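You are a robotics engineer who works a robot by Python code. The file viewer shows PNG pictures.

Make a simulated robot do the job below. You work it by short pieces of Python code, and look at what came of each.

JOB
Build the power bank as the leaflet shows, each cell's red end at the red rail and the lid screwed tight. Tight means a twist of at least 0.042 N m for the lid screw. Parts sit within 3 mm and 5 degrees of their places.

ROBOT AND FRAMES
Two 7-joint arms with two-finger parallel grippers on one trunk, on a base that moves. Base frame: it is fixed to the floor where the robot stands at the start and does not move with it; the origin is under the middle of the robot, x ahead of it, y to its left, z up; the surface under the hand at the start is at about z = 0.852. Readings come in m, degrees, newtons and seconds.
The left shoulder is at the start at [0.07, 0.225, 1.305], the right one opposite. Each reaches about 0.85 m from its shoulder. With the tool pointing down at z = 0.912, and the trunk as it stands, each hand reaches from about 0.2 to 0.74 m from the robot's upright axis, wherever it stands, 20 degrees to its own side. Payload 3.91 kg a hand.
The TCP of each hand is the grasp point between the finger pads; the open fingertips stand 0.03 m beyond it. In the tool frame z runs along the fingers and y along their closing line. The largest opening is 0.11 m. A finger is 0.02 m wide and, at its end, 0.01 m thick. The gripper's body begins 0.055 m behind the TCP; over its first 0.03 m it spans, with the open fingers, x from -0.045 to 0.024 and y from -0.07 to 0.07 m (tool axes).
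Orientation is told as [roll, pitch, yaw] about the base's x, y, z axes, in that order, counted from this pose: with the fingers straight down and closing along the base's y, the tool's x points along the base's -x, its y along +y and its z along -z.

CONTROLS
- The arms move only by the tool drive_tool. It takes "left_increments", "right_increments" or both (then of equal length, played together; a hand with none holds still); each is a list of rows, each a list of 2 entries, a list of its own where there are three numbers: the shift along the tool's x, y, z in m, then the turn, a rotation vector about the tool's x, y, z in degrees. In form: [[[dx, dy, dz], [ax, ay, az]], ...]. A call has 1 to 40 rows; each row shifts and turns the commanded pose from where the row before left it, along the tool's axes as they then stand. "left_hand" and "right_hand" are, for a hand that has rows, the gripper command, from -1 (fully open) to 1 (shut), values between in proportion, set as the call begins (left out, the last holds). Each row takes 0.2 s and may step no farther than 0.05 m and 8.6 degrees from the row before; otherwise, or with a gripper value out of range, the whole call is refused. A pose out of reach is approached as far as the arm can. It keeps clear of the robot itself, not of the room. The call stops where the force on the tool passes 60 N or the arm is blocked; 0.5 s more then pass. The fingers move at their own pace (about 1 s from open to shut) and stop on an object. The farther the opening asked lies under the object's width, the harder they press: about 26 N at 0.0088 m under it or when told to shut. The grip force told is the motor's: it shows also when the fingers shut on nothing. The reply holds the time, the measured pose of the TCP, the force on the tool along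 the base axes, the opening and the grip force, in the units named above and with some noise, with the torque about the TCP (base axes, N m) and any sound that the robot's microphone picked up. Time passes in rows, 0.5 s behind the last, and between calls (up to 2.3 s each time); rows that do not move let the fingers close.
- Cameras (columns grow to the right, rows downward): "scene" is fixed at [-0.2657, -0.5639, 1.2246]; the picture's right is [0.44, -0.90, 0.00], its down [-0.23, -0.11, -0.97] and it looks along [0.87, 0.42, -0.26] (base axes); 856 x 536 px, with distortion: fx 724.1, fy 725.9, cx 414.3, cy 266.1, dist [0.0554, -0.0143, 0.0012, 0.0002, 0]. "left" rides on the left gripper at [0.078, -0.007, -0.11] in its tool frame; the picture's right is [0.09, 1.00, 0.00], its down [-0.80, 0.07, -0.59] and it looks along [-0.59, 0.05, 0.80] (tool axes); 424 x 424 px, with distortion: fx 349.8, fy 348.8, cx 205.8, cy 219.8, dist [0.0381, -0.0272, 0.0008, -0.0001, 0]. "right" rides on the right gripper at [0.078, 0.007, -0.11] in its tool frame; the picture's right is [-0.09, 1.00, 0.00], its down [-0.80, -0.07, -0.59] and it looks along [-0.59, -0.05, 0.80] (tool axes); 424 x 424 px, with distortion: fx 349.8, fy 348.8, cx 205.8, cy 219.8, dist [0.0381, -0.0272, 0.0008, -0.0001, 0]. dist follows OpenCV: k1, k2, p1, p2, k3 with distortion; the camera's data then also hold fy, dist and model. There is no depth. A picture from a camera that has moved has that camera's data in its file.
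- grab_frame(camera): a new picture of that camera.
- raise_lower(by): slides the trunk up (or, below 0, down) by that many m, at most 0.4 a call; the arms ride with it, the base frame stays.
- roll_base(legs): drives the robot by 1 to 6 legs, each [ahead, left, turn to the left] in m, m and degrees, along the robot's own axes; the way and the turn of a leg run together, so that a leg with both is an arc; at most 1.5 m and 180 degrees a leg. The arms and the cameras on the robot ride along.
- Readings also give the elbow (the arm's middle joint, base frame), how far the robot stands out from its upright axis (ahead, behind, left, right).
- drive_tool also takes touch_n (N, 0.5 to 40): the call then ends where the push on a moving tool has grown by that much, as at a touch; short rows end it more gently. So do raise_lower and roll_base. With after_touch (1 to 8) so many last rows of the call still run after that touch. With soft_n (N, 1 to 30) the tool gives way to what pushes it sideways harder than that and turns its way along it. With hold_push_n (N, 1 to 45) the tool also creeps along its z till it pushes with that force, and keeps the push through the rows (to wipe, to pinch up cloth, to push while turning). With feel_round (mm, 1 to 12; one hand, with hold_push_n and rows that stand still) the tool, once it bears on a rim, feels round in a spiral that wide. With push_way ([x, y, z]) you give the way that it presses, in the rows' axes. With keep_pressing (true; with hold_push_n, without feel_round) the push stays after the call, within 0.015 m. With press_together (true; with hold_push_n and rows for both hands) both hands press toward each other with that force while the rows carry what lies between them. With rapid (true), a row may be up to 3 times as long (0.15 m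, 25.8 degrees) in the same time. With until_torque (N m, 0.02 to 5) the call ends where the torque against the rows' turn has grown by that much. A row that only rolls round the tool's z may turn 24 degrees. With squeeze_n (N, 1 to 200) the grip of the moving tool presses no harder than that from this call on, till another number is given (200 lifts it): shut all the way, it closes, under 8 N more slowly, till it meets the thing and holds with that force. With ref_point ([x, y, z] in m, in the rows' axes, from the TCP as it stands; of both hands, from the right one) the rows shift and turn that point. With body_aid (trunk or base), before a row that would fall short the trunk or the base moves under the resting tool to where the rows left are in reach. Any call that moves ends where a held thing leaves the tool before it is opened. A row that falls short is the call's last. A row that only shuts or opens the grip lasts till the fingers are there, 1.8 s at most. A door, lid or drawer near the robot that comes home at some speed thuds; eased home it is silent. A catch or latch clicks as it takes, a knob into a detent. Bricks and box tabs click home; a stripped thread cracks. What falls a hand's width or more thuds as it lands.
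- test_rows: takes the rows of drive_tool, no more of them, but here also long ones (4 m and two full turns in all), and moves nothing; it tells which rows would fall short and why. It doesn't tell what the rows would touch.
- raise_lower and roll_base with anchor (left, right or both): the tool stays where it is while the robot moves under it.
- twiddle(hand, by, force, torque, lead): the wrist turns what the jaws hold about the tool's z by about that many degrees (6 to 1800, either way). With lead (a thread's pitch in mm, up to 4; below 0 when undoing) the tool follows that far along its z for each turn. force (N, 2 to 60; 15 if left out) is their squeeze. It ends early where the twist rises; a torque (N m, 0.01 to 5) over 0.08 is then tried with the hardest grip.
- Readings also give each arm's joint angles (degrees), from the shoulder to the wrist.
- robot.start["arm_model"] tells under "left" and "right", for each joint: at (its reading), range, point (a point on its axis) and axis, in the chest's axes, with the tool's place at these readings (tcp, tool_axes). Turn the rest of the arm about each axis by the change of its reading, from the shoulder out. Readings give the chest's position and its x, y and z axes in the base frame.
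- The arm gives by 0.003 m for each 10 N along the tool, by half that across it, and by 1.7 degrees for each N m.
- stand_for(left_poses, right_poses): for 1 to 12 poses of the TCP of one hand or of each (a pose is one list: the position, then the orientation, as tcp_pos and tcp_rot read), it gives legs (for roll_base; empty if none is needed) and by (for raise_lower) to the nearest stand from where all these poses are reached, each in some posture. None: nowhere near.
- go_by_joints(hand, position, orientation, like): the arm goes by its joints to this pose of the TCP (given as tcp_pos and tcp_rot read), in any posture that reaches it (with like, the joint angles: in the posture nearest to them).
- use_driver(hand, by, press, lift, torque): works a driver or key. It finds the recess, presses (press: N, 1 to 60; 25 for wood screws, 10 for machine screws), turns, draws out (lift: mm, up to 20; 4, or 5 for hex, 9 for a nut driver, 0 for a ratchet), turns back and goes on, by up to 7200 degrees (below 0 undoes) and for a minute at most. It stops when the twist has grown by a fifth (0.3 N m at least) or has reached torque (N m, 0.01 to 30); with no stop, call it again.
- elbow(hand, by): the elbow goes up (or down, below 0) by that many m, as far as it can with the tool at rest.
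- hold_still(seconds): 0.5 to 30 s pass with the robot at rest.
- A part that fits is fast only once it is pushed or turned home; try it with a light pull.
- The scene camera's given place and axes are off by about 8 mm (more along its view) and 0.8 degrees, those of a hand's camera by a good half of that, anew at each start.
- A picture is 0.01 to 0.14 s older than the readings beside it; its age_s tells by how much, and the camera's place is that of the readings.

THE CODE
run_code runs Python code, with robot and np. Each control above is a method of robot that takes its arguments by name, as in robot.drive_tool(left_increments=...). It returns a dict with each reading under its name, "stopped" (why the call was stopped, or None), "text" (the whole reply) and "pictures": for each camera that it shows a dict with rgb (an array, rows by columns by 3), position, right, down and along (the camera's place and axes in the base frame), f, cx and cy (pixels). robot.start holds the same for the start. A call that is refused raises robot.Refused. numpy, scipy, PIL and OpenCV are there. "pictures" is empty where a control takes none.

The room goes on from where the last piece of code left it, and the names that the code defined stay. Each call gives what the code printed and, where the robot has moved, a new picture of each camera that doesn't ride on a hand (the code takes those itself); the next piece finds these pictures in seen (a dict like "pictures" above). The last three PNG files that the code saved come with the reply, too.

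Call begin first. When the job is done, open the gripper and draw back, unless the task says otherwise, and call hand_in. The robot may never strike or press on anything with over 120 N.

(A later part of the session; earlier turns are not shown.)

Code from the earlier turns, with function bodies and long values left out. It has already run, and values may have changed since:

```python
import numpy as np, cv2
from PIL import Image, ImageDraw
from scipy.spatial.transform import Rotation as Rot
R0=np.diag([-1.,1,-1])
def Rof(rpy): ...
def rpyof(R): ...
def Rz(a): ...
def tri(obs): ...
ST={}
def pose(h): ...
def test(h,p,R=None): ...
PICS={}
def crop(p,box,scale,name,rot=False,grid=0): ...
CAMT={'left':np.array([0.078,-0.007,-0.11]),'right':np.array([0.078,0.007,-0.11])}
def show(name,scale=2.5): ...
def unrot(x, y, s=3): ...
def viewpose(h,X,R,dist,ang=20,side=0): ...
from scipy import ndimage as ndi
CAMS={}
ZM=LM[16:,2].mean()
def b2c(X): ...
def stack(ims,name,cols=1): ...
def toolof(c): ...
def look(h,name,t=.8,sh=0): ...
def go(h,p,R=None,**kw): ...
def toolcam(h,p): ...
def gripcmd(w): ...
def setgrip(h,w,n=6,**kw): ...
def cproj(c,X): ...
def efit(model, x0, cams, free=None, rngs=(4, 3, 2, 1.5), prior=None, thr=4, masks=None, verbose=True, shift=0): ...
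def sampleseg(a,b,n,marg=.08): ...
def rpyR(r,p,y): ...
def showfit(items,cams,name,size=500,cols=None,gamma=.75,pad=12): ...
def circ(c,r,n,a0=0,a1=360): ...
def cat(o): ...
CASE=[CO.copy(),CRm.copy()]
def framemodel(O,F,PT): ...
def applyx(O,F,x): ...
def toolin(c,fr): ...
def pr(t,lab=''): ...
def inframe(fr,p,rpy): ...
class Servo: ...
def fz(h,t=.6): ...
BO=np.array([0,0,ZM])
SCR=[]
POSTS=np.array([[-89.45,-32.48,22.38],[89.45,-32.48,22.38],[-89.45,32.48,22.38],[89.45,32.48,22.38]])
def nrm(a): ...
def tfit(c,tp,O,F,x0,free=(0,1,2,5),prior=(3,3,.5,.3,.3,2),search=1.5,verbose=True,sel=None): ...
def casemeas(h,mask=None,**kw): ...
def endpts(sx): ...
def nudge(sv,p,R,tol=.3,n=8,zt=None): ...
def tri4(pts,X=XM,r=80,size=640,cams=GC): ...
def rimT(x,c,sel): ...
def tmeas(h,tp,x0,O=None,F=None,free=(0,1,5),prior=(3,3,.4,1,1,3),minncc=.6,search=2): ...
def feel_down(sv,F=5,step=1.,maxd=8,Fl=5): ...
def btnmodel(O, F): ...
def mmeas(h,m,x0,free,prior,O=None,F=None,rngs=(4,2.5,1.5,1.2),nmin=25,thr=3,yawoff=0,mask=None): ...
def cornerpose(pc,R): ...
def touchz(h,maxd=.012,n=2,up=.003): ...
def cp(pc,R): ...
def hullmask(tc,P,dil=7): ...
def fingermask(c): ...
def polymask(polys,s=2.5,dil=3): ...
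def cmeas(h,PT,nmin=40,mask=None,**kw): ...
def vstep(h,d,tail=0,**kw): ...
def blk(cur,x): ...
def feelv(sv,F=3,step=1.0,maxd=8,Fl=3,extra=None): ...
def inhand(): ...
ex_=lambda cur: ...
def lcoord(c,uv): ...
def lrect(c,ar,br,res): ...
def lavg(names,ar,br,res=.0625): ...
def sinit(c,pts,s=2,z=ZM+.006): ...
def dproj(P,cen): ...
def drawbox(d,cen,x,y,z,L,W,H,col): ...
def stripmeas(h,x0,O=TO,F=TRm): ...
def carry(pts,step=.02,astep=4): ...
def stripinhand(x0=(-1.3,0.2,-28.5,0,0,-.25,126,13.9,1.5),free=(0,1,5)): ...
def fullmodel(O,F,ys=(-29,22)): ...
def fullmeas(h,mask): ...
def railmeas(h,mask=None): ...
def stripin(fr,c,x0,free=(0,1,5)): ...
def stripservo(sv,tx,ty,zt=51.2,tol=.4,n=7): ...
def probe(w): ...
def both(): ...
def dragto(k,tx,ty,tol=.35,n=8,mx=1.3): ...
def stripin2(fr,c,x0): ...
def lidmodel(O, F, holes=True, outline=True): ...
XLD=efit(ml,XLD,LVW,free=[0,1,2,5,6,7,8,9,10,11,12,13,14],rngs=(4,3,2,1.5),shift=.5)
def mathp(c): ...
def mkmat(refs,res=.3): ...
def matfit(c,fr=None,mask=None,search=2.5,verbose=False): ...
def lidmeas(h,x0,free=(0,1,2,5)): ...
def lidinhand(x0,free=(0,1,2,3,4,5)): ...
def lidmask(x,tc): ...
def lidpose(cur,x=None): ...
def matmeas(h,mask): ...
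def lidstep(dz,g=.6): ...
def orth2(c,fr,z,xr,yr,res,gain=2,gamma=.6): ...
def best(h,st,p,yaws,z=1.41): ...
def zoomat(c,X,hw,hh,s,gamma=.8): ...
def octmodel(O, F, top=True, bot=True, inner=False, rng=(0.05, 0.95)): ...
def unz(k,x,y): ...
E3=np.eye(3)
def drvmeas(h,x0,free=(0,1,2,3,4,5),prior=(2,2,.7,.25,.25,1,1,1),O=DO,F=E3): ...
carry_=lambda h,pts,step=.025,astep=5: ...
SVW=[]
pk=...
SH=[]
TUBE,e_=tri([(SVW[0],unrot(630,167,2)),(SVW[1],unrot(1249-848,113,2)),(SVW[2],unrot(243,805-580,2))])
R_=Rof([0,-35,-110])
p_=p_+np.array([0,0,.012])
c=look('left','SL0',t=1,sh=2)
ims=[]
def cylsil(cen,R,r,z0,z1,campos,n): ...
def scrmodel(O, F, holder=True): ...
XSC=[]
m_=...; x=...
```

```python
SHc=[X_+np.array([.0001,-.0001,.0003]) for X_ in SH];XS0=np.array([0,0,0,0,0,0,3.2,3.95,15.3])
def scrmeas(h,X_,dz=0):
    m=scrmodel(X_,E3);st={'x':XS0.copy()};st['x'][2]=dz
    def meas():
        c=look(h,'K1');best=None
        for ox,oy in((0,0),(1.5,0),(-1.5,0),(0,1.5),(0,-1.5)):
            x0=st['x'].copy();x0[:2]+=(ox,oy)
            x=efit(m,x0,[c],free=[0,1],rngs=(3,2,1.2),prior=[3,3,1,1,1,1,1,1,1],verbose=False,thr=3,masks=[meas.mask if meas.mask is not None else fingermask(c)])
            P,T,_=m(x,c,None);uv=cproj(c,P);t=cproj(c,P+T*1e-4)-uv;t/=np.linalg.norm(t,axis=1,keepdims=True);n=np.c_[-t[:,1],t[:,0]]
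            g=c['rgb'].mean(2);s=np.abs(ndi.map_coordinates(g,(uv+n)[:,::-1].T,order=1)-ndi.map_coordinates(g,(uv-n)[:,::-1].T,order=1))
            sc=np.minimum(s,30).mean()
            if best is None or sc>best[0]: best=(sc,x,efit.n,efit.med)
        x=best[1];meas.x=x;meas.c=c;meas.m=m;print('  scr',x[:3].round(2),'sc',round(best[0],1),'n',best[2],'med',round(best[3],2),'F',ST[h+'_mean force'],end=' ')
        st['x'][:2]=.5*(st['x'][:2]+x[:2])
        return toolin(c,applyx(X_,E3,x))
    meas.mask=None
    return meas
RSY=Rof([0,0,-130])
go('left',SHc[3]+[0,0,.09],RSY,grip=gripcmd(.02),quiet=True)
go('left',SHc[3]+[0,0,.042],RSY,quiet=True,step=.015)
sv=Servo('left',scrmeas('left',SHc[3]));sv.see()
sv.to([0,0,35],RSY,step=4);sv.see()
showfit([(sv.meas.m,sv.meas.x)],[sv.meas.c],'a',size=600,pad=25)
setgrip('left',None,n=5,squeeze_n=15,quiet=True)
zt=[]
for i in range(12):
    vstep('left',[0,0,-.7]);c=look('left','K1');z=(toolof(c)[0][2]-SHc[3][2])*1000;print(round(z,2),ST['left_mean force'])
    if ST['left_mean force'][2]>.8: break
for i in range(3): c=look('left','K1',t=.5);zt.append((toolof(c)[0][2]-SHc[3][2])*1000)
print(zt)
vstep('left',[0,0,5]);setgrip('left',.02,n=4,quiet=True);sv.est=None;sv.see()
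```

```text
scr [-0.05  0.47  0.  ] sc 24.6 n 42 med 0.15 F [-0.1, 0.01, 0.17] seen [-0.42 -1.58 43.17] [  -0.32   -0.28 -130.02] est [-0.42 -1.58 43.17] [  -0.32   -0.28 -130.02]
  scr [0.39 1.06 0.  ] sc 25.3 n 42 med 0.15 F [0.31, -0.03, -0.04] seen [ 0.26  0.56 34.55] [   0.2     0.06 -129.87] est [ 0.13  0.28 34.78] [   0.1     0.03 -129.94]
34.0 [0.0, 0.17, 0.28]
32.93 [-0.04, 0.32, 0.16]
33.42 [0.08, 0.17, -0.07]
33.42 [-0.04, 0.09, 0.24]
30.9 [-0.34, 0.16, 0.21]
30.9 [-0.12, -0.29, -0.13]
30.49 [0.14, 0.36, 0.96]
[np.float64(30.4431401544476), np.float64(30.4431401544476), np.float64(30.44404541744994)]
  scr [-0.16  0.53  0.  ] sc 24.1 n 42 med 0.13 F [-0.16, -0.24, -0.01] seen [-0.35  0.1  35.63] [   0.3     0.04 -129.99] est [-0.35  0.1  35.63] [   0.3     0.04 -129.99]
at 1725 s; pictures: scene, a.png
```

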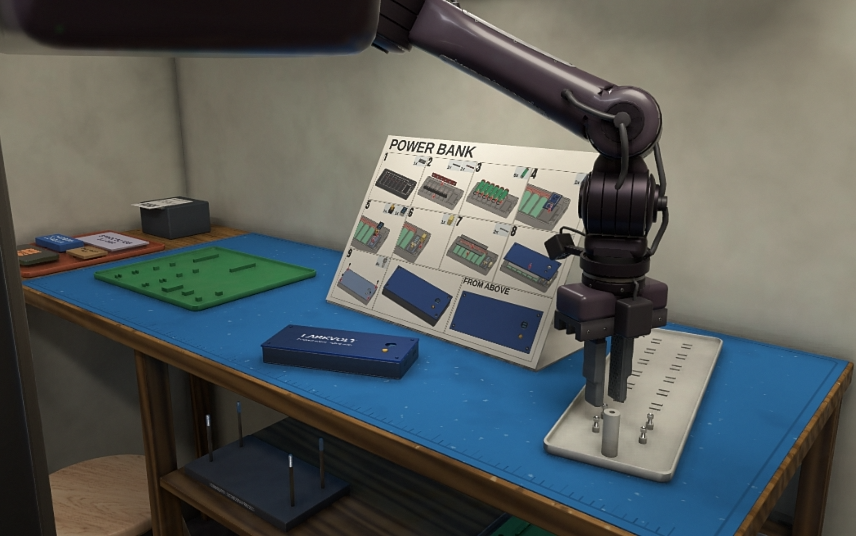

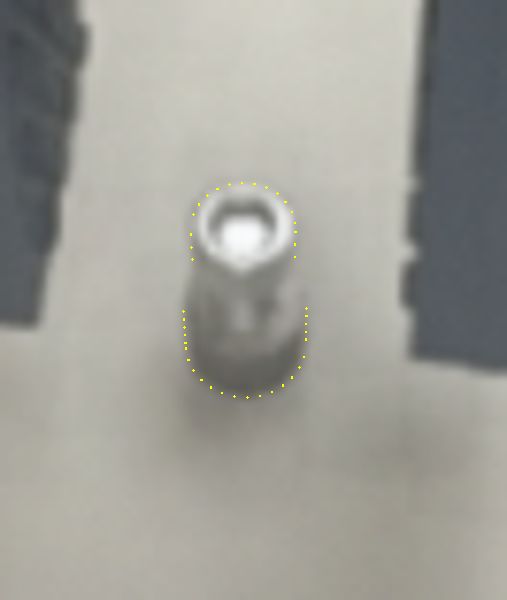

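```python
def pickscrew(j,first=False):
    global sv
    if not first:
        go('left',SHc[j]+[0,0,.085],RSY,grip=gripcmd(.02),quiet=True)
        go('left',SHc[j]+[0,0,.042],RSY,quiet=True,step=.015)
        sv=Servo('left',scrmeas('left',SHc[j]));sv.see()
        sv.to([0,0,35],RSY,step=4);sv.see()
    assert np.abs(sv.cur[0][:2]).max()<2.5
    sv.to([0,0,25.8],RSY,step=3);sv.see()
    nudge(sv,[0,0,25.8],RSY,tol=.3,zt=.7)
    print('pre',(RSY@R0).T@sv.cur[0]);pickscrew.pre=sv.cur;pickscrew.c=sv.meas.c
    showfit([(sv.meas.m,sv.meas.x)],[sv.meas.c],'a',size=600,pad=25)
    setgrip('left',None,n=7,squeeze_n=16)
    look('left','SG0');print(ST['left_mean force'])
    vstep('left',[0,0,3]);vstep('left',[0,0,7]);vstep('left',[0,0,10],tail=1)
    c=look('left','SG1');print(ST['left_mean force'],ST['left_opening'])
    stack([Image.fromarray(q['rgb']).crop((170,120,260,215)).resize((540,570),Image.BICUBIC).rotate(180) for q in(pickscrew.c,CAMS['SG0'],c)],'b',3)
pickscrew(3,first=True)
```

```text
scr [0.33 0.62 0.  ] sc 23.7 n 42 med 0.15 F [-0.24, -0.01, 0.08] seen [-0.64 -0.85 24.28] [  -0.31    0.22 -129.99] est [-0.32 -0.43 25.04] [  -0.16    0.11 -130.  ]
  scr [0.25 0.95 0.  ] sc 23.8 n 42 med 0.15 F [-0.01, 0.3, -0.26] seen [-0.22  0.11 25.06] [   0.07    0.08 -130.06] est [-0.07  0.04 25.55] [   0.02    0.03 -130.02]
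  scr [0.3  0.66 0.  ] sc 22.5 n 42 med 0.18 F [0.23, -0.27, -0.32] seen [-0.21  0.83 27.25] [   0.11    0.1  -130.06] est [-0.05  0.21 26.16] [   0.03    0.02 -130.02]
  scr [0.06 0.1  0.  ] sc 24.4 n 42 med 0.18 F [0.29, -0.08, -0.02] seen [-0.2   0.37 26.63] [   0.15    0.16 -130.06] est [-0.04  0.07 25.97] [   0.03    0.03 -130.01]
  scr [0.29 0.55 0.  ] sc 23.3 n 42 med 0.18 F [-0.22, 0.27, 0.08] seen [ 0.25 -0.07 24.8 ] [  -0.17   -0.26 -129.98] est [ 0.05 -0.01 25.6 ] [  -0.03   -0.05 -130.  ]
  scr [0.25 0.39 0.  ] sc 24.4 n 42 med 0.11 F [0.14, -0.29, 0.24] seen [ 0.78 -0.08 25.03] [  -0.17   -0.24 -130.06] est [ 0.16 -0.02 25.65] [  -0.03   -0.05 -130.01]
  scr [-0.    0.61  0.  ] sc 24.4 n 42 med 0.14 F [0.17, -0.09, -0.21] seen [ 0.44  0.24 25.48] [  -0.17   -0.24 -130.06] est [ 0.09  0.05 25.74] [  -0.03   -0.05 -130.01]
  scr [0.73 0.17 0.  ] sc 24.3 n 42 med 0.13 F [-0.03, -0.06, -0.13] seen [ 0.28 -0.25 25.98] [  -0.04    0.19 -129.98] est [ 0.06 -0.05 25.84] [  -0.01    0.04 -130.  ]
pre [ 0.0092  0.3712 25.9842]
left p=[ 0.4648 -0.4385  0.8978] rot=[0.1, 0.1, -130.0] F=[-0.5, -0.6, 0.1] T=[-0.03, -0.01, -0.03] open=0.0061 gf=15.1 j=[67.0, 6.4, -105.0, 57.9, -62.9, -10.7, 42.0]
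[-0.56, -0.35, 0.15]
[0.07, -0.25, -0.13] 0.0061
at 1745 s; pictures: scene, a.png, b.png
```

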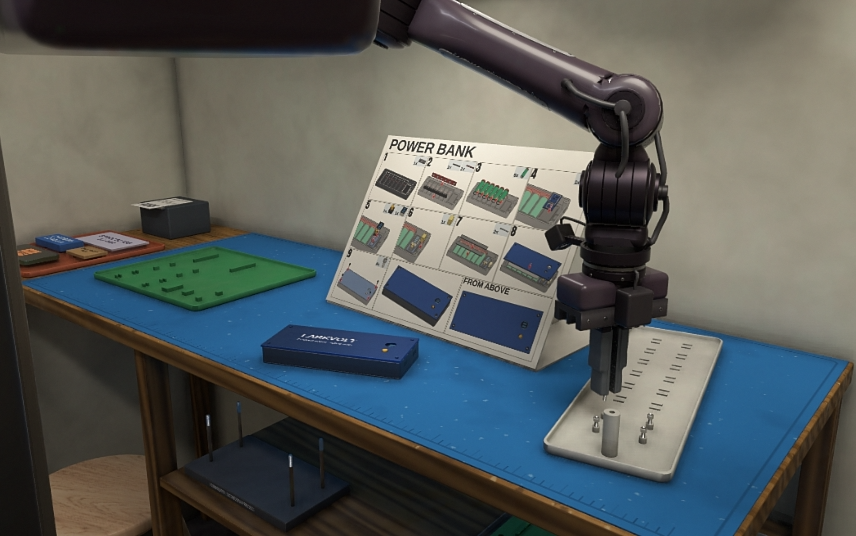

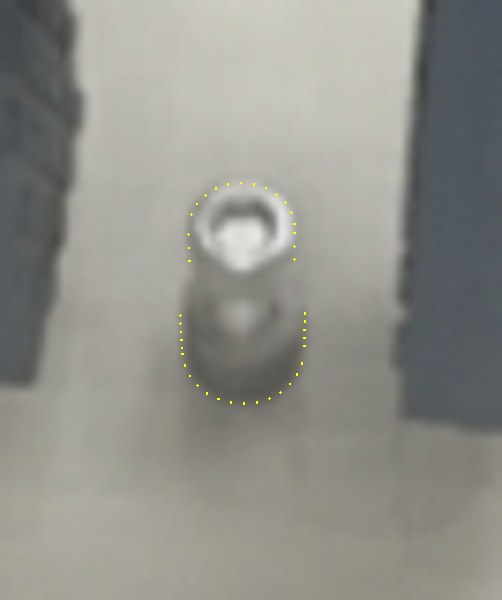

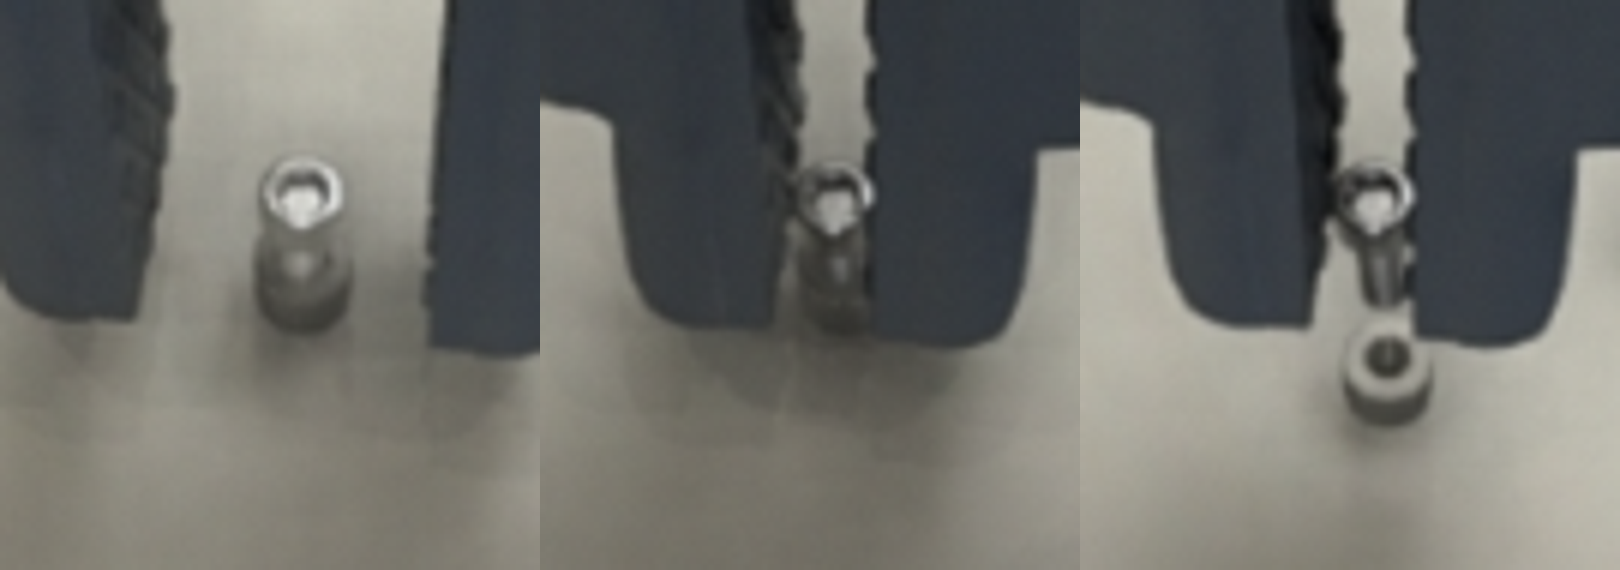

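```python
def heldscr(x,c,sel):
    # heading frame of the tool: head top centre, roll,pitch,yaw, head r, shank r, length
    R=R0@rpyR(*x[3:6]);cen=R0@x[:3]/1000
    o,a=cylsil(cen,R,x[7],-8,-x[8]+.3,c['position'],6)
    o+=[circ([0,0,-x[8]],x[7],7,a-70,a+70),circ([0,0,0],x[6],8,a+130,a+230)]
    P,T=cat(o);return cen+P@R.T/1000,T@R.T,0
def avgpic(h,n=3):
    c=look(h,'K1');ims=[c['rgb']]+[robot.grab_frame(camera=h)['pictures'][h]['rgb'] for _ in range(n-1)]
    tc=dict(toolcam(h,PICS['K1']));tc['rgb']=np.mean(ims,0).astype(np.float32);return c,tc
NOM=np.zeros((424,424),bool)
def scrinhand(x0,free=(0,1,3,4),name='a'):
    c,tc=avgpic('left');x=efit(heldscr,x0,[tc],free=free,rngs=(2.5,1.5,1.2),prior=[1,1,.5,6,6,1,.2,.2,1],masks=[NOM],thr=3,verbose=False)
    tip=x[:3]+rpyR(*x[3:6])@[0,0,-x[8]];print('head',x[:3].round(2),'roll,pitch',x[3:5].round(1),'dims',x[6:].round(2),'tip',tip.round(2),efit.n,round(efit.med,2))
    tc=dict(tc);tc['rgb']=tc['rgb'].astype(np.uint8);showfit([(heldscr,x)],[tc],name,size=600,pad=10);return x
vstep('left',[0,0,20],tail=1)
xs1=scrinhand([0,0.2,-26,-3,0,0,3.2,1.8,14],free=(0,1,3,7,8))
setgrip('left',None,n=5,squeeze_n=200)
xs2=scrinhand(xs1,free=(0,1,3,7,8),name='b')
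```

```text
head [ -0.92   0.9  -26.  ] roll,pitch [-6.6  0. ] dims [ 3.2   1.7  13.35] tip [ -0.92  -0.64 -39.26] 27 0.16
left p=[ 0.4639 -0.4396  0.9379] rot=[0.0, 0.2, -130.0] F=[-1.2, -0.4, -0.5] T=[-0.01, -0.02, 0.0] open=0.0055 gf=25.7 j=[70.5, 9.6, -102.1, 65.4, -67.9, -11.5, 45.7]
head [ -0.98   0.82 -26.  ] roll,pitch [-6.3  0. ] dims [ 3.2   1.69 13.22] tip [ -0.98  -0.63 -39.14] 27 0.11
at 1749 s; pictures: scene, a.png, b.png
```

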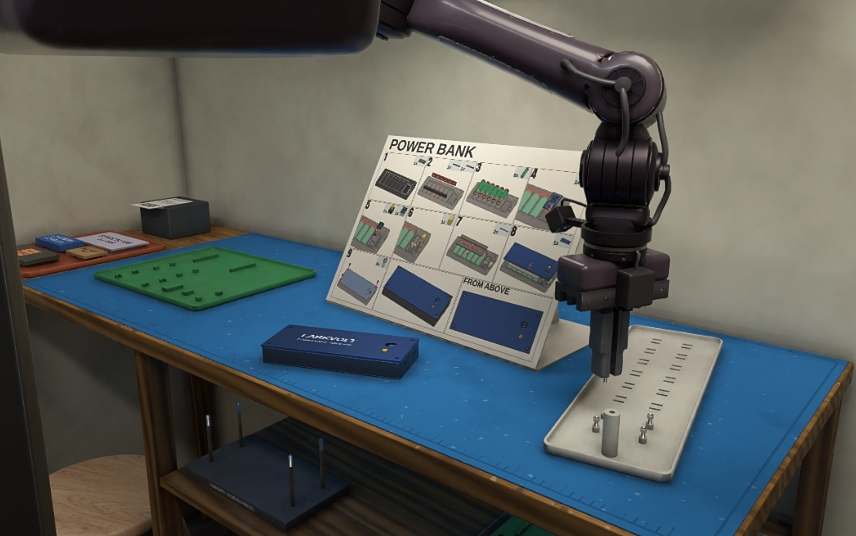

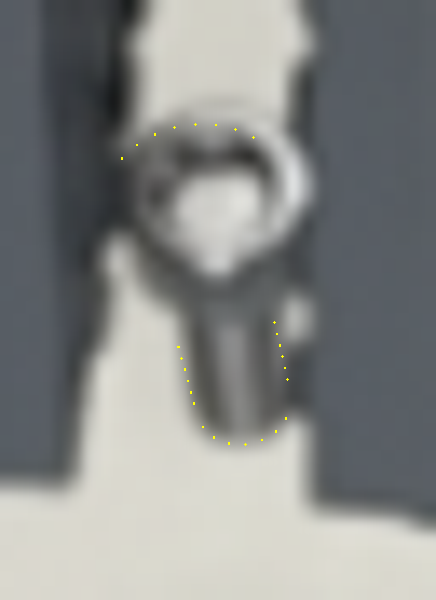

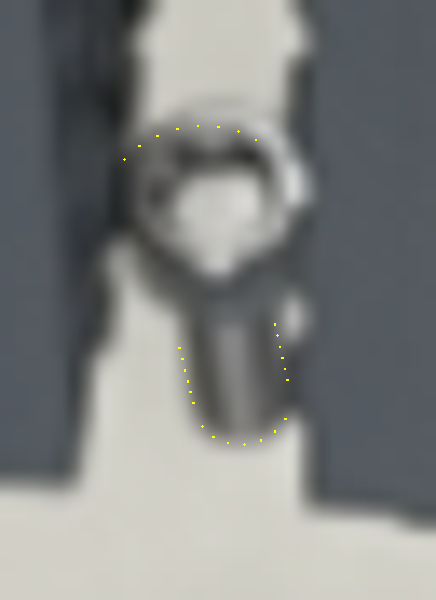

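```python
setgrip('left',None,n=3,squeeze_n=20,quiet=True)
p,R=pose('left')
carry_('left',[([p[0],p[1]+.02,.96],R),(CASE[0]+CASE[1]@np.array([60,-20,110])/1000,Rof([0,0,-100]))])
c=look('left','K1',sh=2.5)
LID=[CASE[0]+np.array([0,0,.0248]),CASE[1].copy()]
XL0=XLD.copy();XL0[:6]=0
def lidfit(c,mask=None,wide=False,update=True,verbose=True):
    m=lidmodel(*LID);mk_=fingermask(c) if mask is None else mask|fingermask(c)
    x=efit(m,XL0,[c],free=[0,1,2,3,4,5],rngs=(9,6,4,2.5,1.5,1.2) if wide else (4,2.5,1.5,1.2),prior=[3,3,1.,.08,.08,.5]+[1]*9,masks=[mk_],verbose=False,thr=3)
    fr=applyx(*LID,x)
    if verbose: print('  lid',x[:6].round(2),'n',efit.n,'med',round(efit.med,2),end=' ')
    assert efit.n>30 and efit.med<.45,(efit.n,efit.med)
    if update: LID[:]=[np.array([fr[0][0],fr[0][1],.7*LID[0][2]+.3*fr[0][2]]),Rz(np.degrees(np.arctan2(fr[1][1,0],fr[1][0,0])))]
    return fr
fr=lidfit(c,wide=True);print();pr(toolin(c,fr))
showfit([(lidmodel(*fr),XL0)],[c],'a',size=900)
```

```text
lid [ 0.17  0.01 -0.43  0.01  0.    0.04] n 108 med 0.2 
 [ 60.   -18.18  86.15] [ -0.13   0.03 -18.78]
at 1754 s; pictures: scene, K1.png, a.png
```

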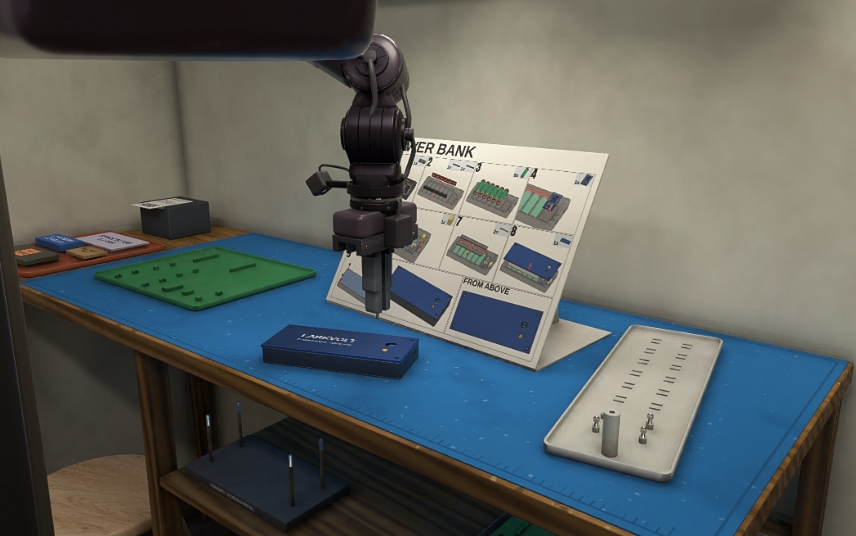

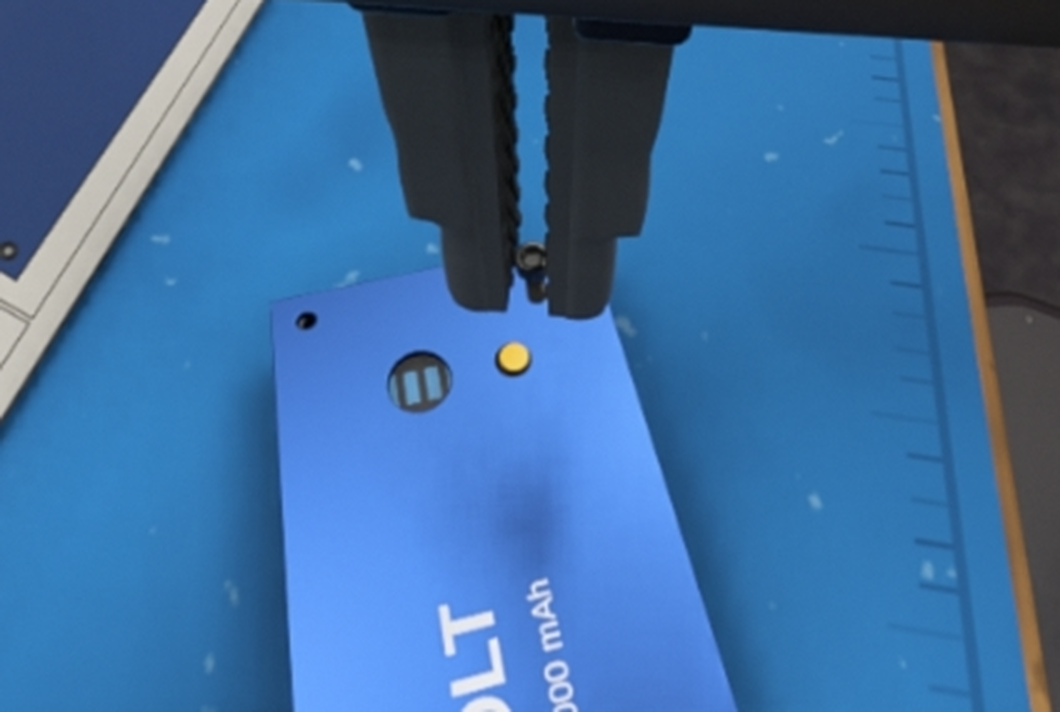

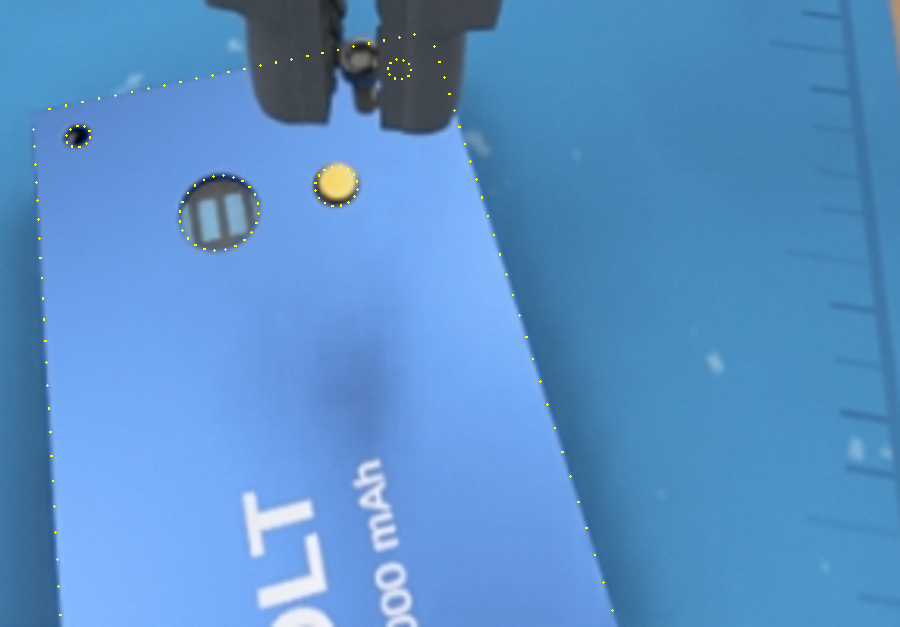

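```python
def lidmodel2(O,F):
    o=[];L,W=96.9,40.9
    for s in(1,-1): o+=[sampleseg([-L,s*W,0],[L,s*W,0],70,.02),sampleseg([s*L,-W,0],[s*L,W,0],40,.04)]
    o+=[circ([67.46,7.99,0],7.39,24)]+[circ([p[0],p[1],0],2.35,14) for p in POSTS]
    return framemodel(O,F,cat(o))
def lidfit(c,mask=None,wide=False,update=True,verbose=True):
    m=lidmodel2(*LID);mk_=fingermask(c) if mask is None else mask|fingermask(c)
    x=efit(m,np.zeros(6),[c],rngs=(9,6,4,2.5,1.5,1.2) if wide else (4,2.5,1.5,1.2),prior=[3,3,1.,.08,.08,.5],masks=[mk_],verbose=False,thr=3)
    fr=applyx(*LID,x)
    if verbose: print('  lid',b2c(fr[0]).round(1),'n',efit.n,'med',round(efit.med,2),end=' ')
    assert efit.n>30 and efit.med<.45,(efit.n,efit.med)
    if update: LID[:]=[np.array([fr[0][0],fr[0][1],.7*LID[0][2]+.3*fr[0][2]]),Rz(np.degrees(np.arctan2(fr[1][1,0],fr[1][0,0])))]
    return fr
def lmeas(h,mask=None):
    def meas():
        c=look(h,'K1');fr=lidfit(c,mask);meas.fr=fr;meas.c=c;print('F',ST[h+'_mean force'],end=' ');return toolin(c,fr)
    return meas
HS={'head':np.array([0,.2,-26.]),'tip':np.array([0,-.63,-40.2])}
def scrR(yaw):
    d=HS['head']-HS['tip'];d/=np.linalg.norm(d);Q=Rot.from_rotvec(np.cross(d,[0,0,1.])).as_matrix();return Rz(yaw)@Q@R0
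def tipat(p,R): return np.array(p,float)-R@R0@HS['tip']
def tipof(cur): return cur[0]+cur[1]@R0@HS['tip']
mks=hullmask(toolcam('left',PICS['K1']),np.array([[a,b,z] for a in(-.004,.004) for b in(-.004,.004) for z in(.024,.042)]),3)
HOLE=POSTS[:,:2]
Rs=scrR(30);print(rpyof(Rs))
go('left',*(lambda q:(LID[0]+LID[1]@q/1000,LID[1]@Rs))(tipat([82,-28,15],Rs)),quiet=True,step=.015,astep=5)
sv=Servo('left',lmeas('left',mks));sv.see()
sv.to(tipat([82,-28,4],Rs),Rs,step=4);sv.see()
feelv(sv,F=.7,step=.6,maxd=7,extra=lambda cur:'tip '+str(tipof(cur).round(2)))
show('K1',2.5);print(ST['left_joint angles'])
```

```text
[ 3.3433  0.     30.    ]
  lid [-4.7  2.3 25.3] n 104 med 0.12 F [0.08, -0.2, -0.15] seen [ 82.28 -31.35  56.03] [ 3.01 -0.06 30.16] est [ 82.28 -31.35  56.03] [ 3.01 -0.06 30.16]
  lid [-4.6  2.4 24.4] n 99 med 0.13 F [-0.14, 0.2, -0.07] seen [ 83.57 -29.03  44.03] [ 3.45 -0.04 30.12] est [ 83.22 -29.26  44.1 ] [ 3.4  -0.02 30.06]
  lid [-5.   2.4 25. ] n 98 med 0.11 F [0.01, 0.03, 0.25] d 0.6 [ 83.56 -28.64  43.25] [ 3.5 -0.  30.2] tip [ 82.63 -27.04   3.09]
  lid [-4.2  2.2 24.6] n 99 med 0.21 F [-0.01, -0.34, -0.11] d 1.2 [ 83.29 -28.18  42.93] [ 3.4 -0.  30.2] tip [ 82.45 -26.67   2.76]
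  lid [-4.3  2.3 24.8] n 99 med 0.18 F [-0.09, -0.24, 0.14] d 1.7999999999999998 [ 83.41 -28.14  42.88] [ 3.4  0.  30.2] tip [ 82.5  -26.61   2.71]
  lid [-3.9  1.7 24.5] n 99 med 0.14 F [-0.61, -0.23, 1.88] d 2.4 [ 83.2  -28.54  42.26] [ 3.4 -0.  30.1] tip [ 82.34 -26.99   2.1 ]
[60.9, 56.8, -100.3, 103.9, -59.8, -26.5, 111.2]
at 1764 s; pictures: scene, K1.png
```

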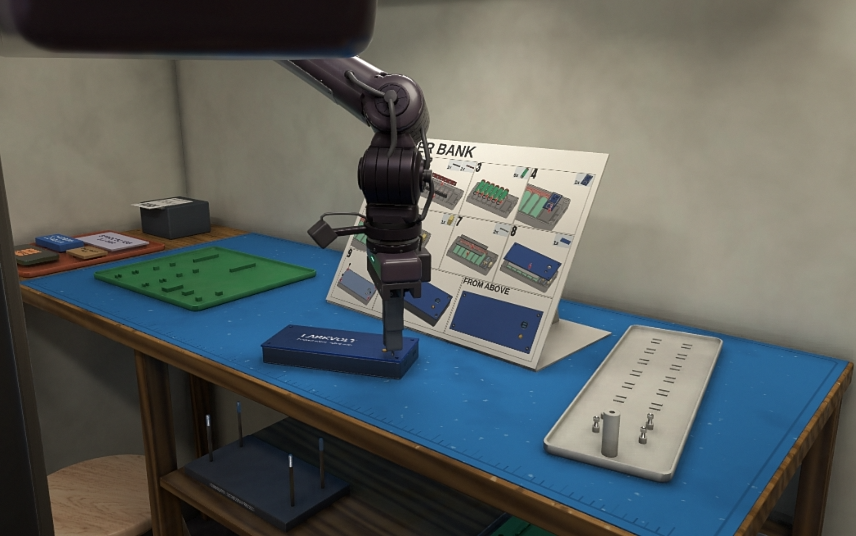

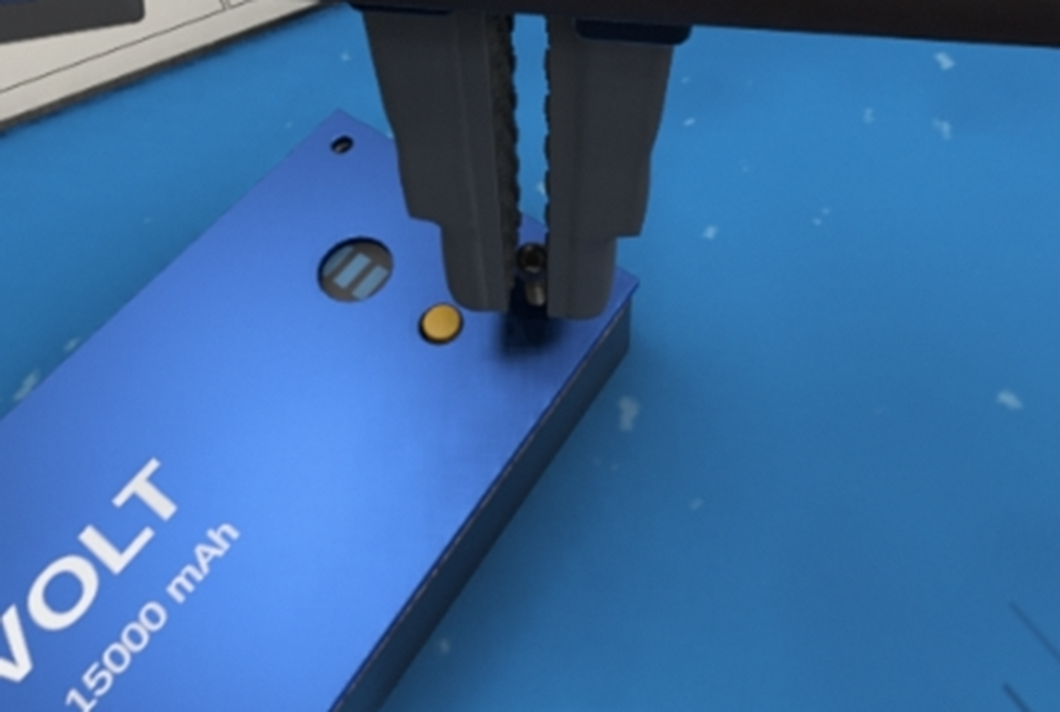

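```python
HS={'head':np.array([.15,.2,-26.2]),'tip':np.array([.35,-.63,-42.2])}
ext=lambda cur:'tip '+str((tipof(cur)-[*HOLE[KH],0]).round(2))
def tiptrim(k,Rs,z,tol=.3,n=8):
    nudge(sv,tipat([*HOLE[k],z],Rs),Rs,tol=tol,n=n);print(ext(sv.cur))
def tipdown(k,F=1.0,step=.7,maxd=7,g=.5):
    d=0
    while d<maxd:
        e=np.r_[HOLE[k],0]-tipof(sv.cur);e=e[:2]*g*(np.abs(e[:2])>.2)
        vstep('left',LID[1]@np.r_[e,-step]);d+=step;sv.cur=sv.meas();print(ext(sv.cur))
        f=np.array(ST['left_mean force'])
        if f[2]>F or np.hypot(*f[:2])>2.5: break
    sv.est=None
KH=1;Rs=scrR(30)
vstep('left',[0,0,3]);sv.est=None;sv.see()
sv.to(tipat([*HOLE[KH],2],Rs),Rs,step=4);sv.see()
tiptrim(KH,Rs,1.3)
tipdown(KH)
c=CAMS['K1'];crop(c,(150,115,280,225),8,'a',rot=True)
```

```text
lid [-4.1  2.4 24.4] n 99 med 0.11 F [0.14, 0.05, 0.15] seen [ 82.47 -28.62  44.38] [ 3.47 -0.06 30.12] est [ 82.47 -28.62  44.38] [ 3.47 -0.06 30.12]
  lid [-4.   1.8 24.9] n 103 med 0.14 F [0.31, 0.21, -0.07] seen [ 90.45 -34.52  44.02] [ 3.06  0.65 30.17] est [ 90.42 -34.13  44.1 ] [ 3.01  0.68 30.09]
  lid [-4.   1.7 24.8] n 103 med 0.12 F [0.06, 0.08, 0.1] seen [ 90.41 -34.46  44.07] [ 3.06  0.64 30.18] est [ 90.39 -33.98  43.68] [ 3.    0.69 30.07]
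  lid [-3.9  1.5 24.2] n 103 med 0.15 F [-0.17, 0.24, 0.13] seen [ 90.2  -33.76  43.87] [ 3.03  0.65 29.68] est [ 90.34 -33.74  43.57] [ 2.98  0.7  29.93]
tip [-0.15  0.05  1.69]
  lid [-3.2  1.6 24.6] n 103 med 0.13 F [-0.17, 0.04, -0.12] tip [0.54 0.61 1.23]
  lid [-4.6  2.3 23.8] n 103 med 0.16 F [0.11, 0.13, -0.09] tip [0.08 0.65 0.08]
  lid [-3.8  2.5 24.5] n 102 med 0.15 F [0.0, -0.26, 0.07] tip [-0.82 -0.28 -0.51]
  lid [-4.4  2.1 25.3] n 102 med 0.16 F [-0.41, -0.15, -0.05] tip [-0.04  0.41 -1.11]
  lid [-4.6  2.4 25.5] n 101 med 0.13 F [0.05, 0.1, 0.0] tip [ 0.1  -0.1  -1.81]
  lid [-4.6  2.4 25.5] n 101 med 0.14 F [0.05, 0.06, 0.15] tip [ 0.09 -0.04 -1.83]
  lid [-3.7  2.2 25.1] n 101 med 0.11 F [-0.18, 0.05, -0.1] tip [ 0.01 -0.28 -2.86]
  lid [-3.5  2.6 24.8] n 101 med 0.14 F [0.08, 0.03, 0.27] tip [ 0.11 -0.87 -3.5 ]
  lid [-3.6  1.9 25.6] n 100 med 0.14 F [0.09, -0.17, -0.03] tip [-0.06 -0.06 -4.48]
  lid [-4.   2.2 25. ] n 100 med 0.13 F [-1.16, 0.11, 0.37] tip [ 0.54 -0.04 -4.94]
at 1783 s; pictures: scene, a.png
```

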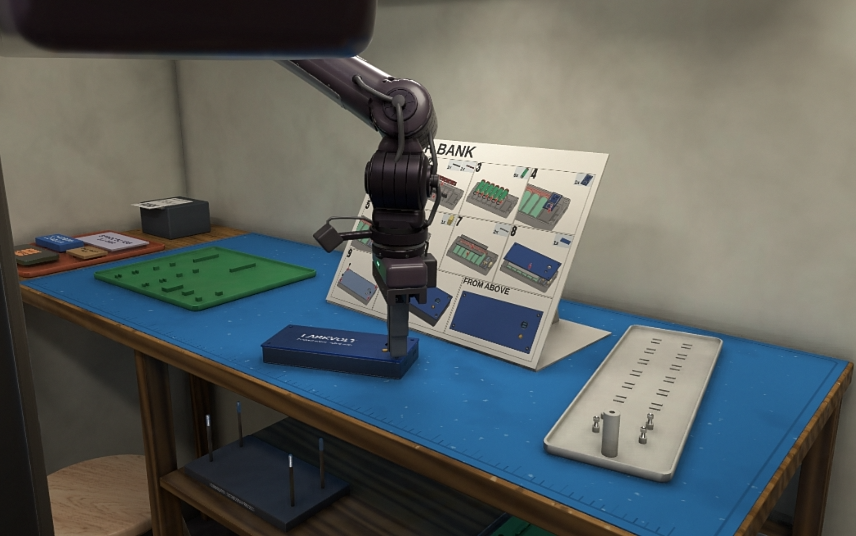

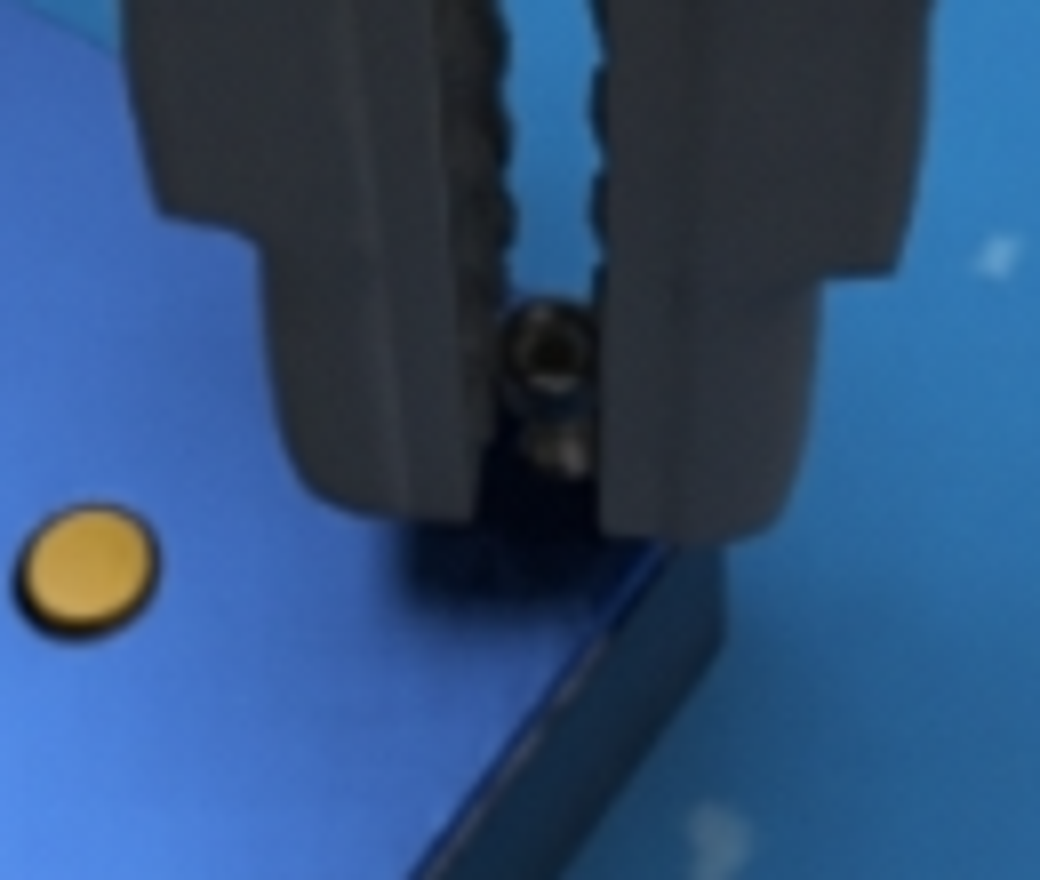

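```python
tipdown(KH,maxd=4.2)
c=CAMS['K1'];crop(c,(150,115,280,225),8,'a',rot=True)
```

```text
lid [-4.3  3.  25.7] n 100 med 0.15 F [-1.29, -0.32, 0.27] tip [ 0.66 -0.34 -6.46]
  lid [-4.2  2.  25. ] n 99 med 0.13 F [-0.68, -1.11, 0.1] tip [-0.05 -0.63 -6.99]
  lid [-4.   2.6 24.6] n 99 med 0.19 F [-0.68, -1.07, 0.3] tip [ 0.03 -0.56 -7.58]
  lid [-4.6  3.4 24.8] n 99 med 0.17 F [-0.61, -1.26, -1.75] tip [ 0.32 -0.82 -8.59]
  lid [-4.6  3.4 24.9] n 99 med 0.17 F [-1.89, -2.13, 1.07] tip [ 0.33 -0.8  -8.63]
at 1789 s; pictures: scene, a.png
```

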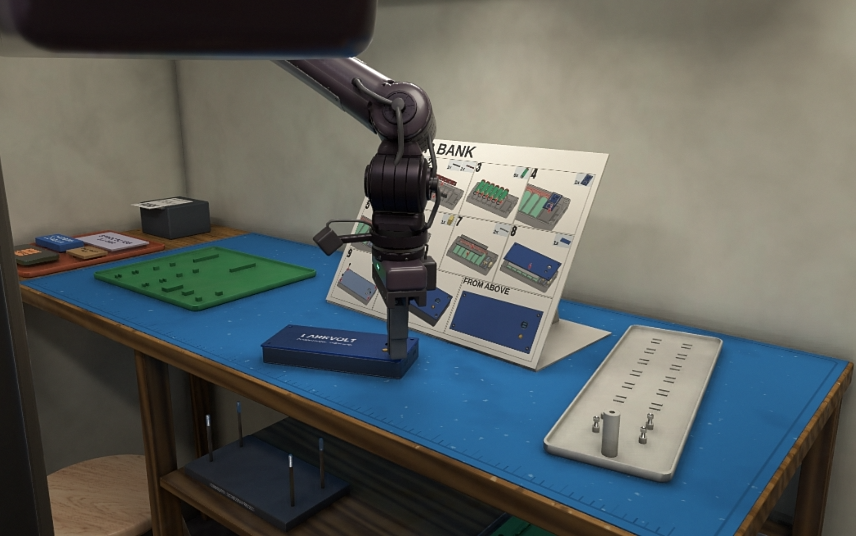

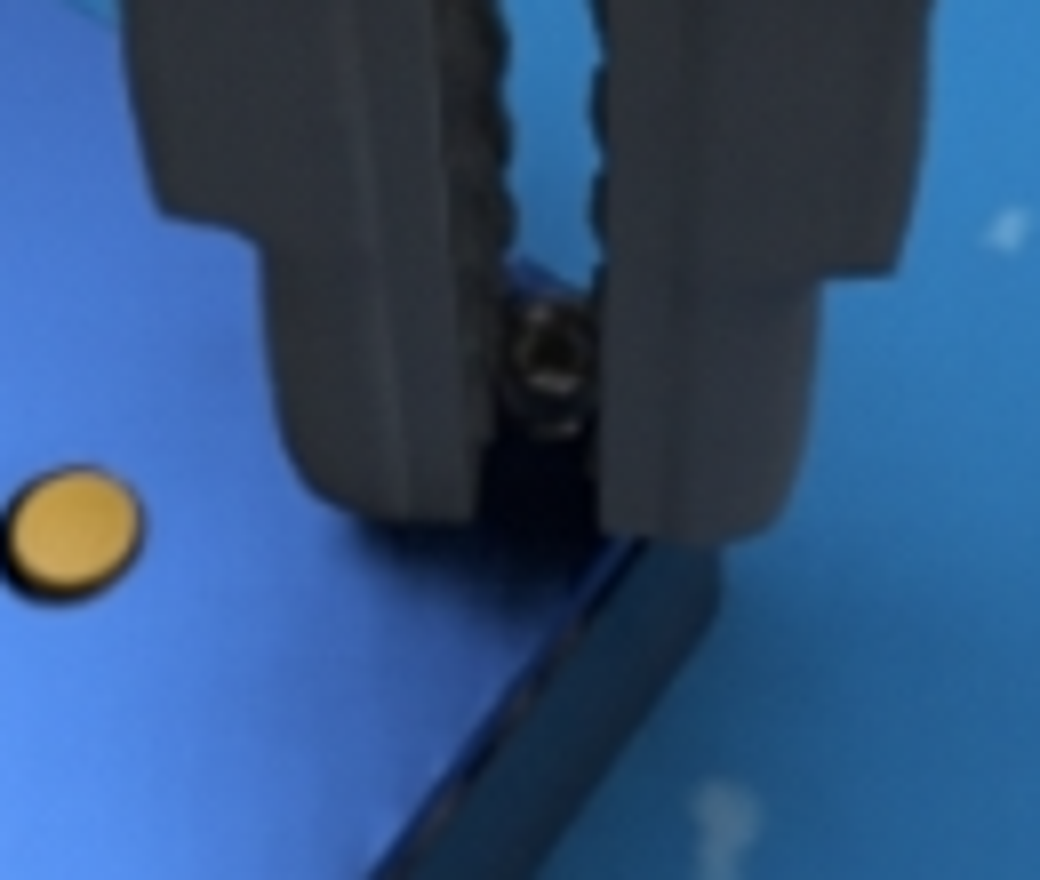

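```python
def unload(h,n=4,tol=1.0,fz0=0):
    for i in range(n):
        f=fz(h,.8)-[0,0,fz0];print('F',f.round(2))
        if np.linalg.norm(f)<tol: break
        vstep(h,np.clip(f*[.2,.2,.25],-.6,.6))
unload('left')
setgrip('left',0.018,n=6)
vstep('left',[0,0,5]);vstep('left',[0,0,15]);setgrip('left',0.06,n=3,quiet=True)
c=look('left','K1',sh=2.5);fr=lidfit(c);print()
cm_=matfit(c,verbose=True);print('lid in the mat frame',(cm_[1].T@(fr[0]-cm_[0])*1000).round(2),Rot.from_matrix(cm_[1].T@fr[1]).as_euler('xyz',degrees=True).round(2))
Xh=fr[0]+fr[1]@np.r_[HOLE[KH],0]/1000
I=zoomat(c,Xh+[0,0,.003],30,25,14,gamma=.6);lo=zoomat.lo;d=ImageDraw.Draw(I)
for dz in(0,3.4,7.4):
    for u in cproj(c,Xh+circ([0,0,dz],3.2,24)[0]/1000): x,y=(np.array([60,50])-(u-lo+.5))*14;d.ellipse([x-1,y-1,x+1,y+1],fill=(255,255,0))
I.save('a.png')
```

```text
F [-2.4 -1.4  1.6]
F [-1.16 -0.33  1.78]
F [-0.16 -2.09 -1.44]
F [ 0.21 -2.64 -1.79]
left p=[ 0.4711 -0.1821  0.9094] rot=[2.9, 0.9, -51.8] F=[0.1, -0.9, 0.5] T=[-0.02, -0.02, 0.0] open=0.0177 gf=0.1 j=[59.8, 54.3, -99.9, 101.5, -60.1, -26.0, 111.0]
  lid [-5.2  2.8 24.5] n 104 med 0.11 
mat [-0.17  0.53 -0.08 -0.    0.03 -0.09] n 725 ncc 0.87
lid in the mat frame [-0.64  0.53 24.  ] [ 0.01 -0.02  0.83]
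at 1799 s; pictures: scene, K1.png, a.png
```

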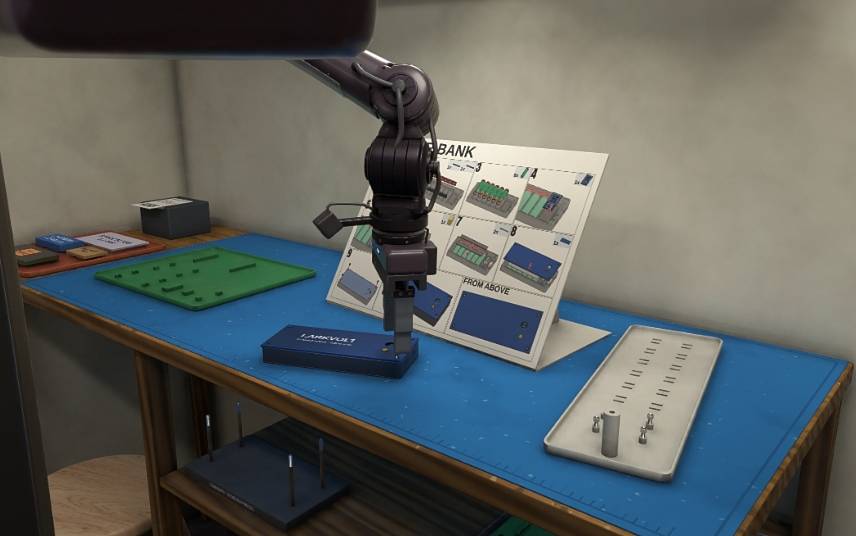

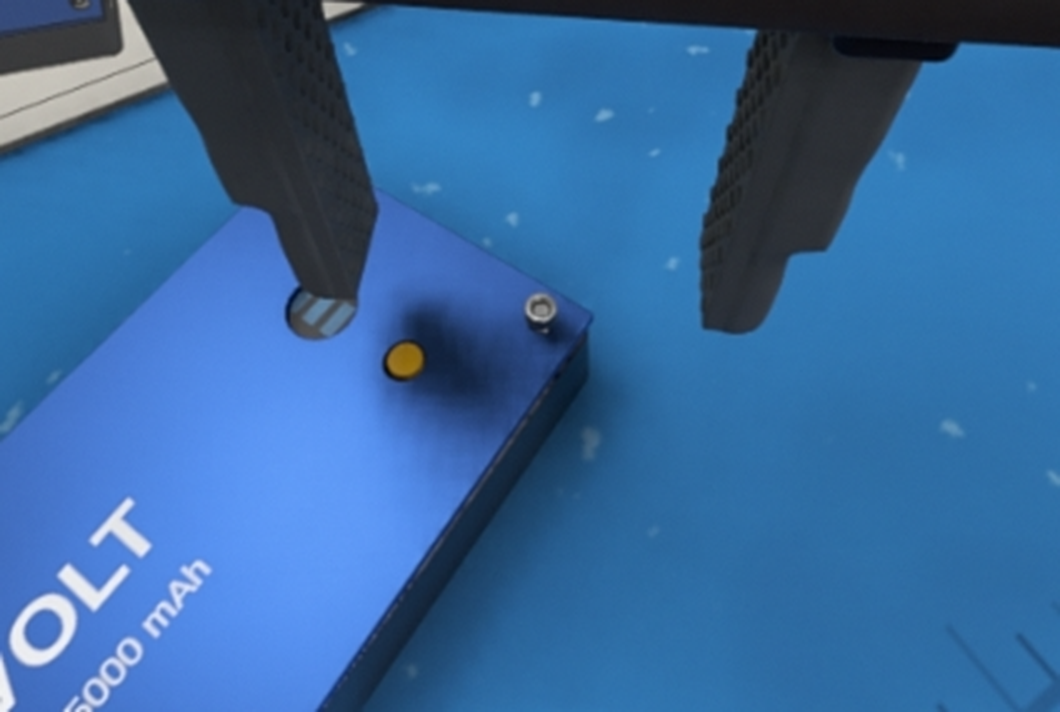

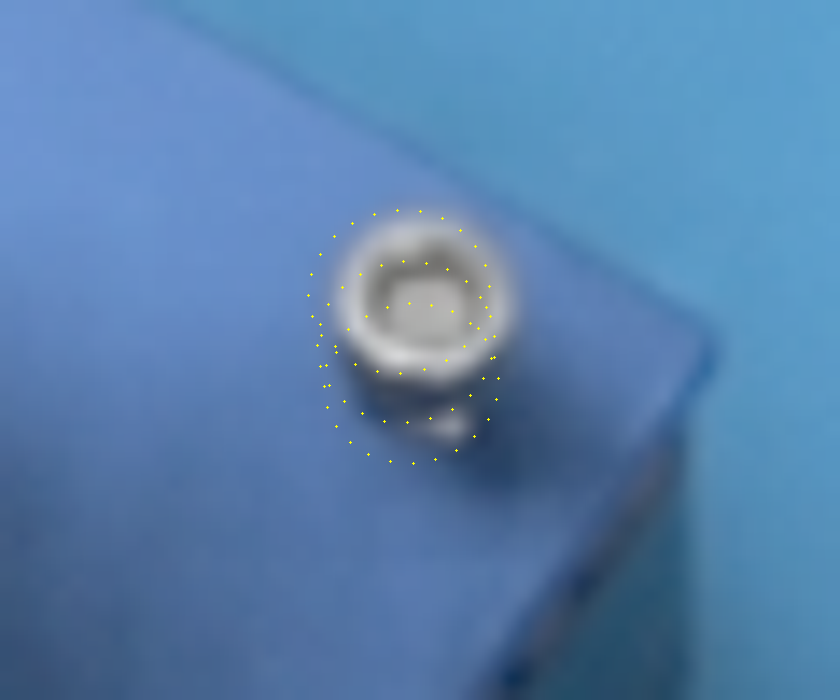

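```python
def holeviews(h='left',ends=((1,180),(-1,0))):
    ims=[];out=[]
    for sx,y_ in ends:
        go(h,*inframe(LID,[0,0,95],[0,0,-90+(0 if h=='left' else 180)]),quiet=True,grip=-1)
        go(h,*inframe(LID,[sx*36,0,52],[0,0,y_]),quiet=True,step=.02)
        c=look(h,f'LH{sx}',t=1.0);fr=lidfit(c,wide=True);cm_=matfit(c,verbose=True);out.append((c,fr,cm_))
        print('lid in the mat frame',(cm_[1].T@(fr[0]-cm_[0])*1000).round(2),Rot.from_matrix(cm_[1].T@fr[1]).as_euler('xyz',degrees=True).round(2))
        for sy in(1,-1):
            I=orth2(c,fr,-2.4,(sx*89.45-5,sx*89.45+5),(sy*32.48-5,sy*32.48+5),.025);d=ImageDraw.Draw(I);d.ellipse([200-78,200-78,200+78,200+78],outline=(255,255,0));ims.append(I)
    stack(ims,'a',4)
    stack([Image.fromarray(o_[0]['rgb']).crop((0,0,424,290)).resize((848,580),Image.LANCZOS).rotate(180) for o_ in out],'b',2)
    return out
hv=holeviews()
```

```text
lid [-4.9  2.  24.7] n 188 med 0.2 mat [ 0.52  0.08 -0.6   0.01  0.01  0.03] n 1663 ncc 0.99
lid in the mat frame [-1.    0.21 24.7 ] [0.02 0.05 0.87]
  lid [-4.3  1.6 24.9] n 164 med 0.12 mat [ 0.3  -0.41 -0.19 -0.01 -0.01  0.05] n 2103 ncc 0.97
lid in the mat frame [-0.23  0.33 24.5 ] [-0.01  0.04  0.75]
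at 1813 s; pictures: scene, a.png, b.png
```

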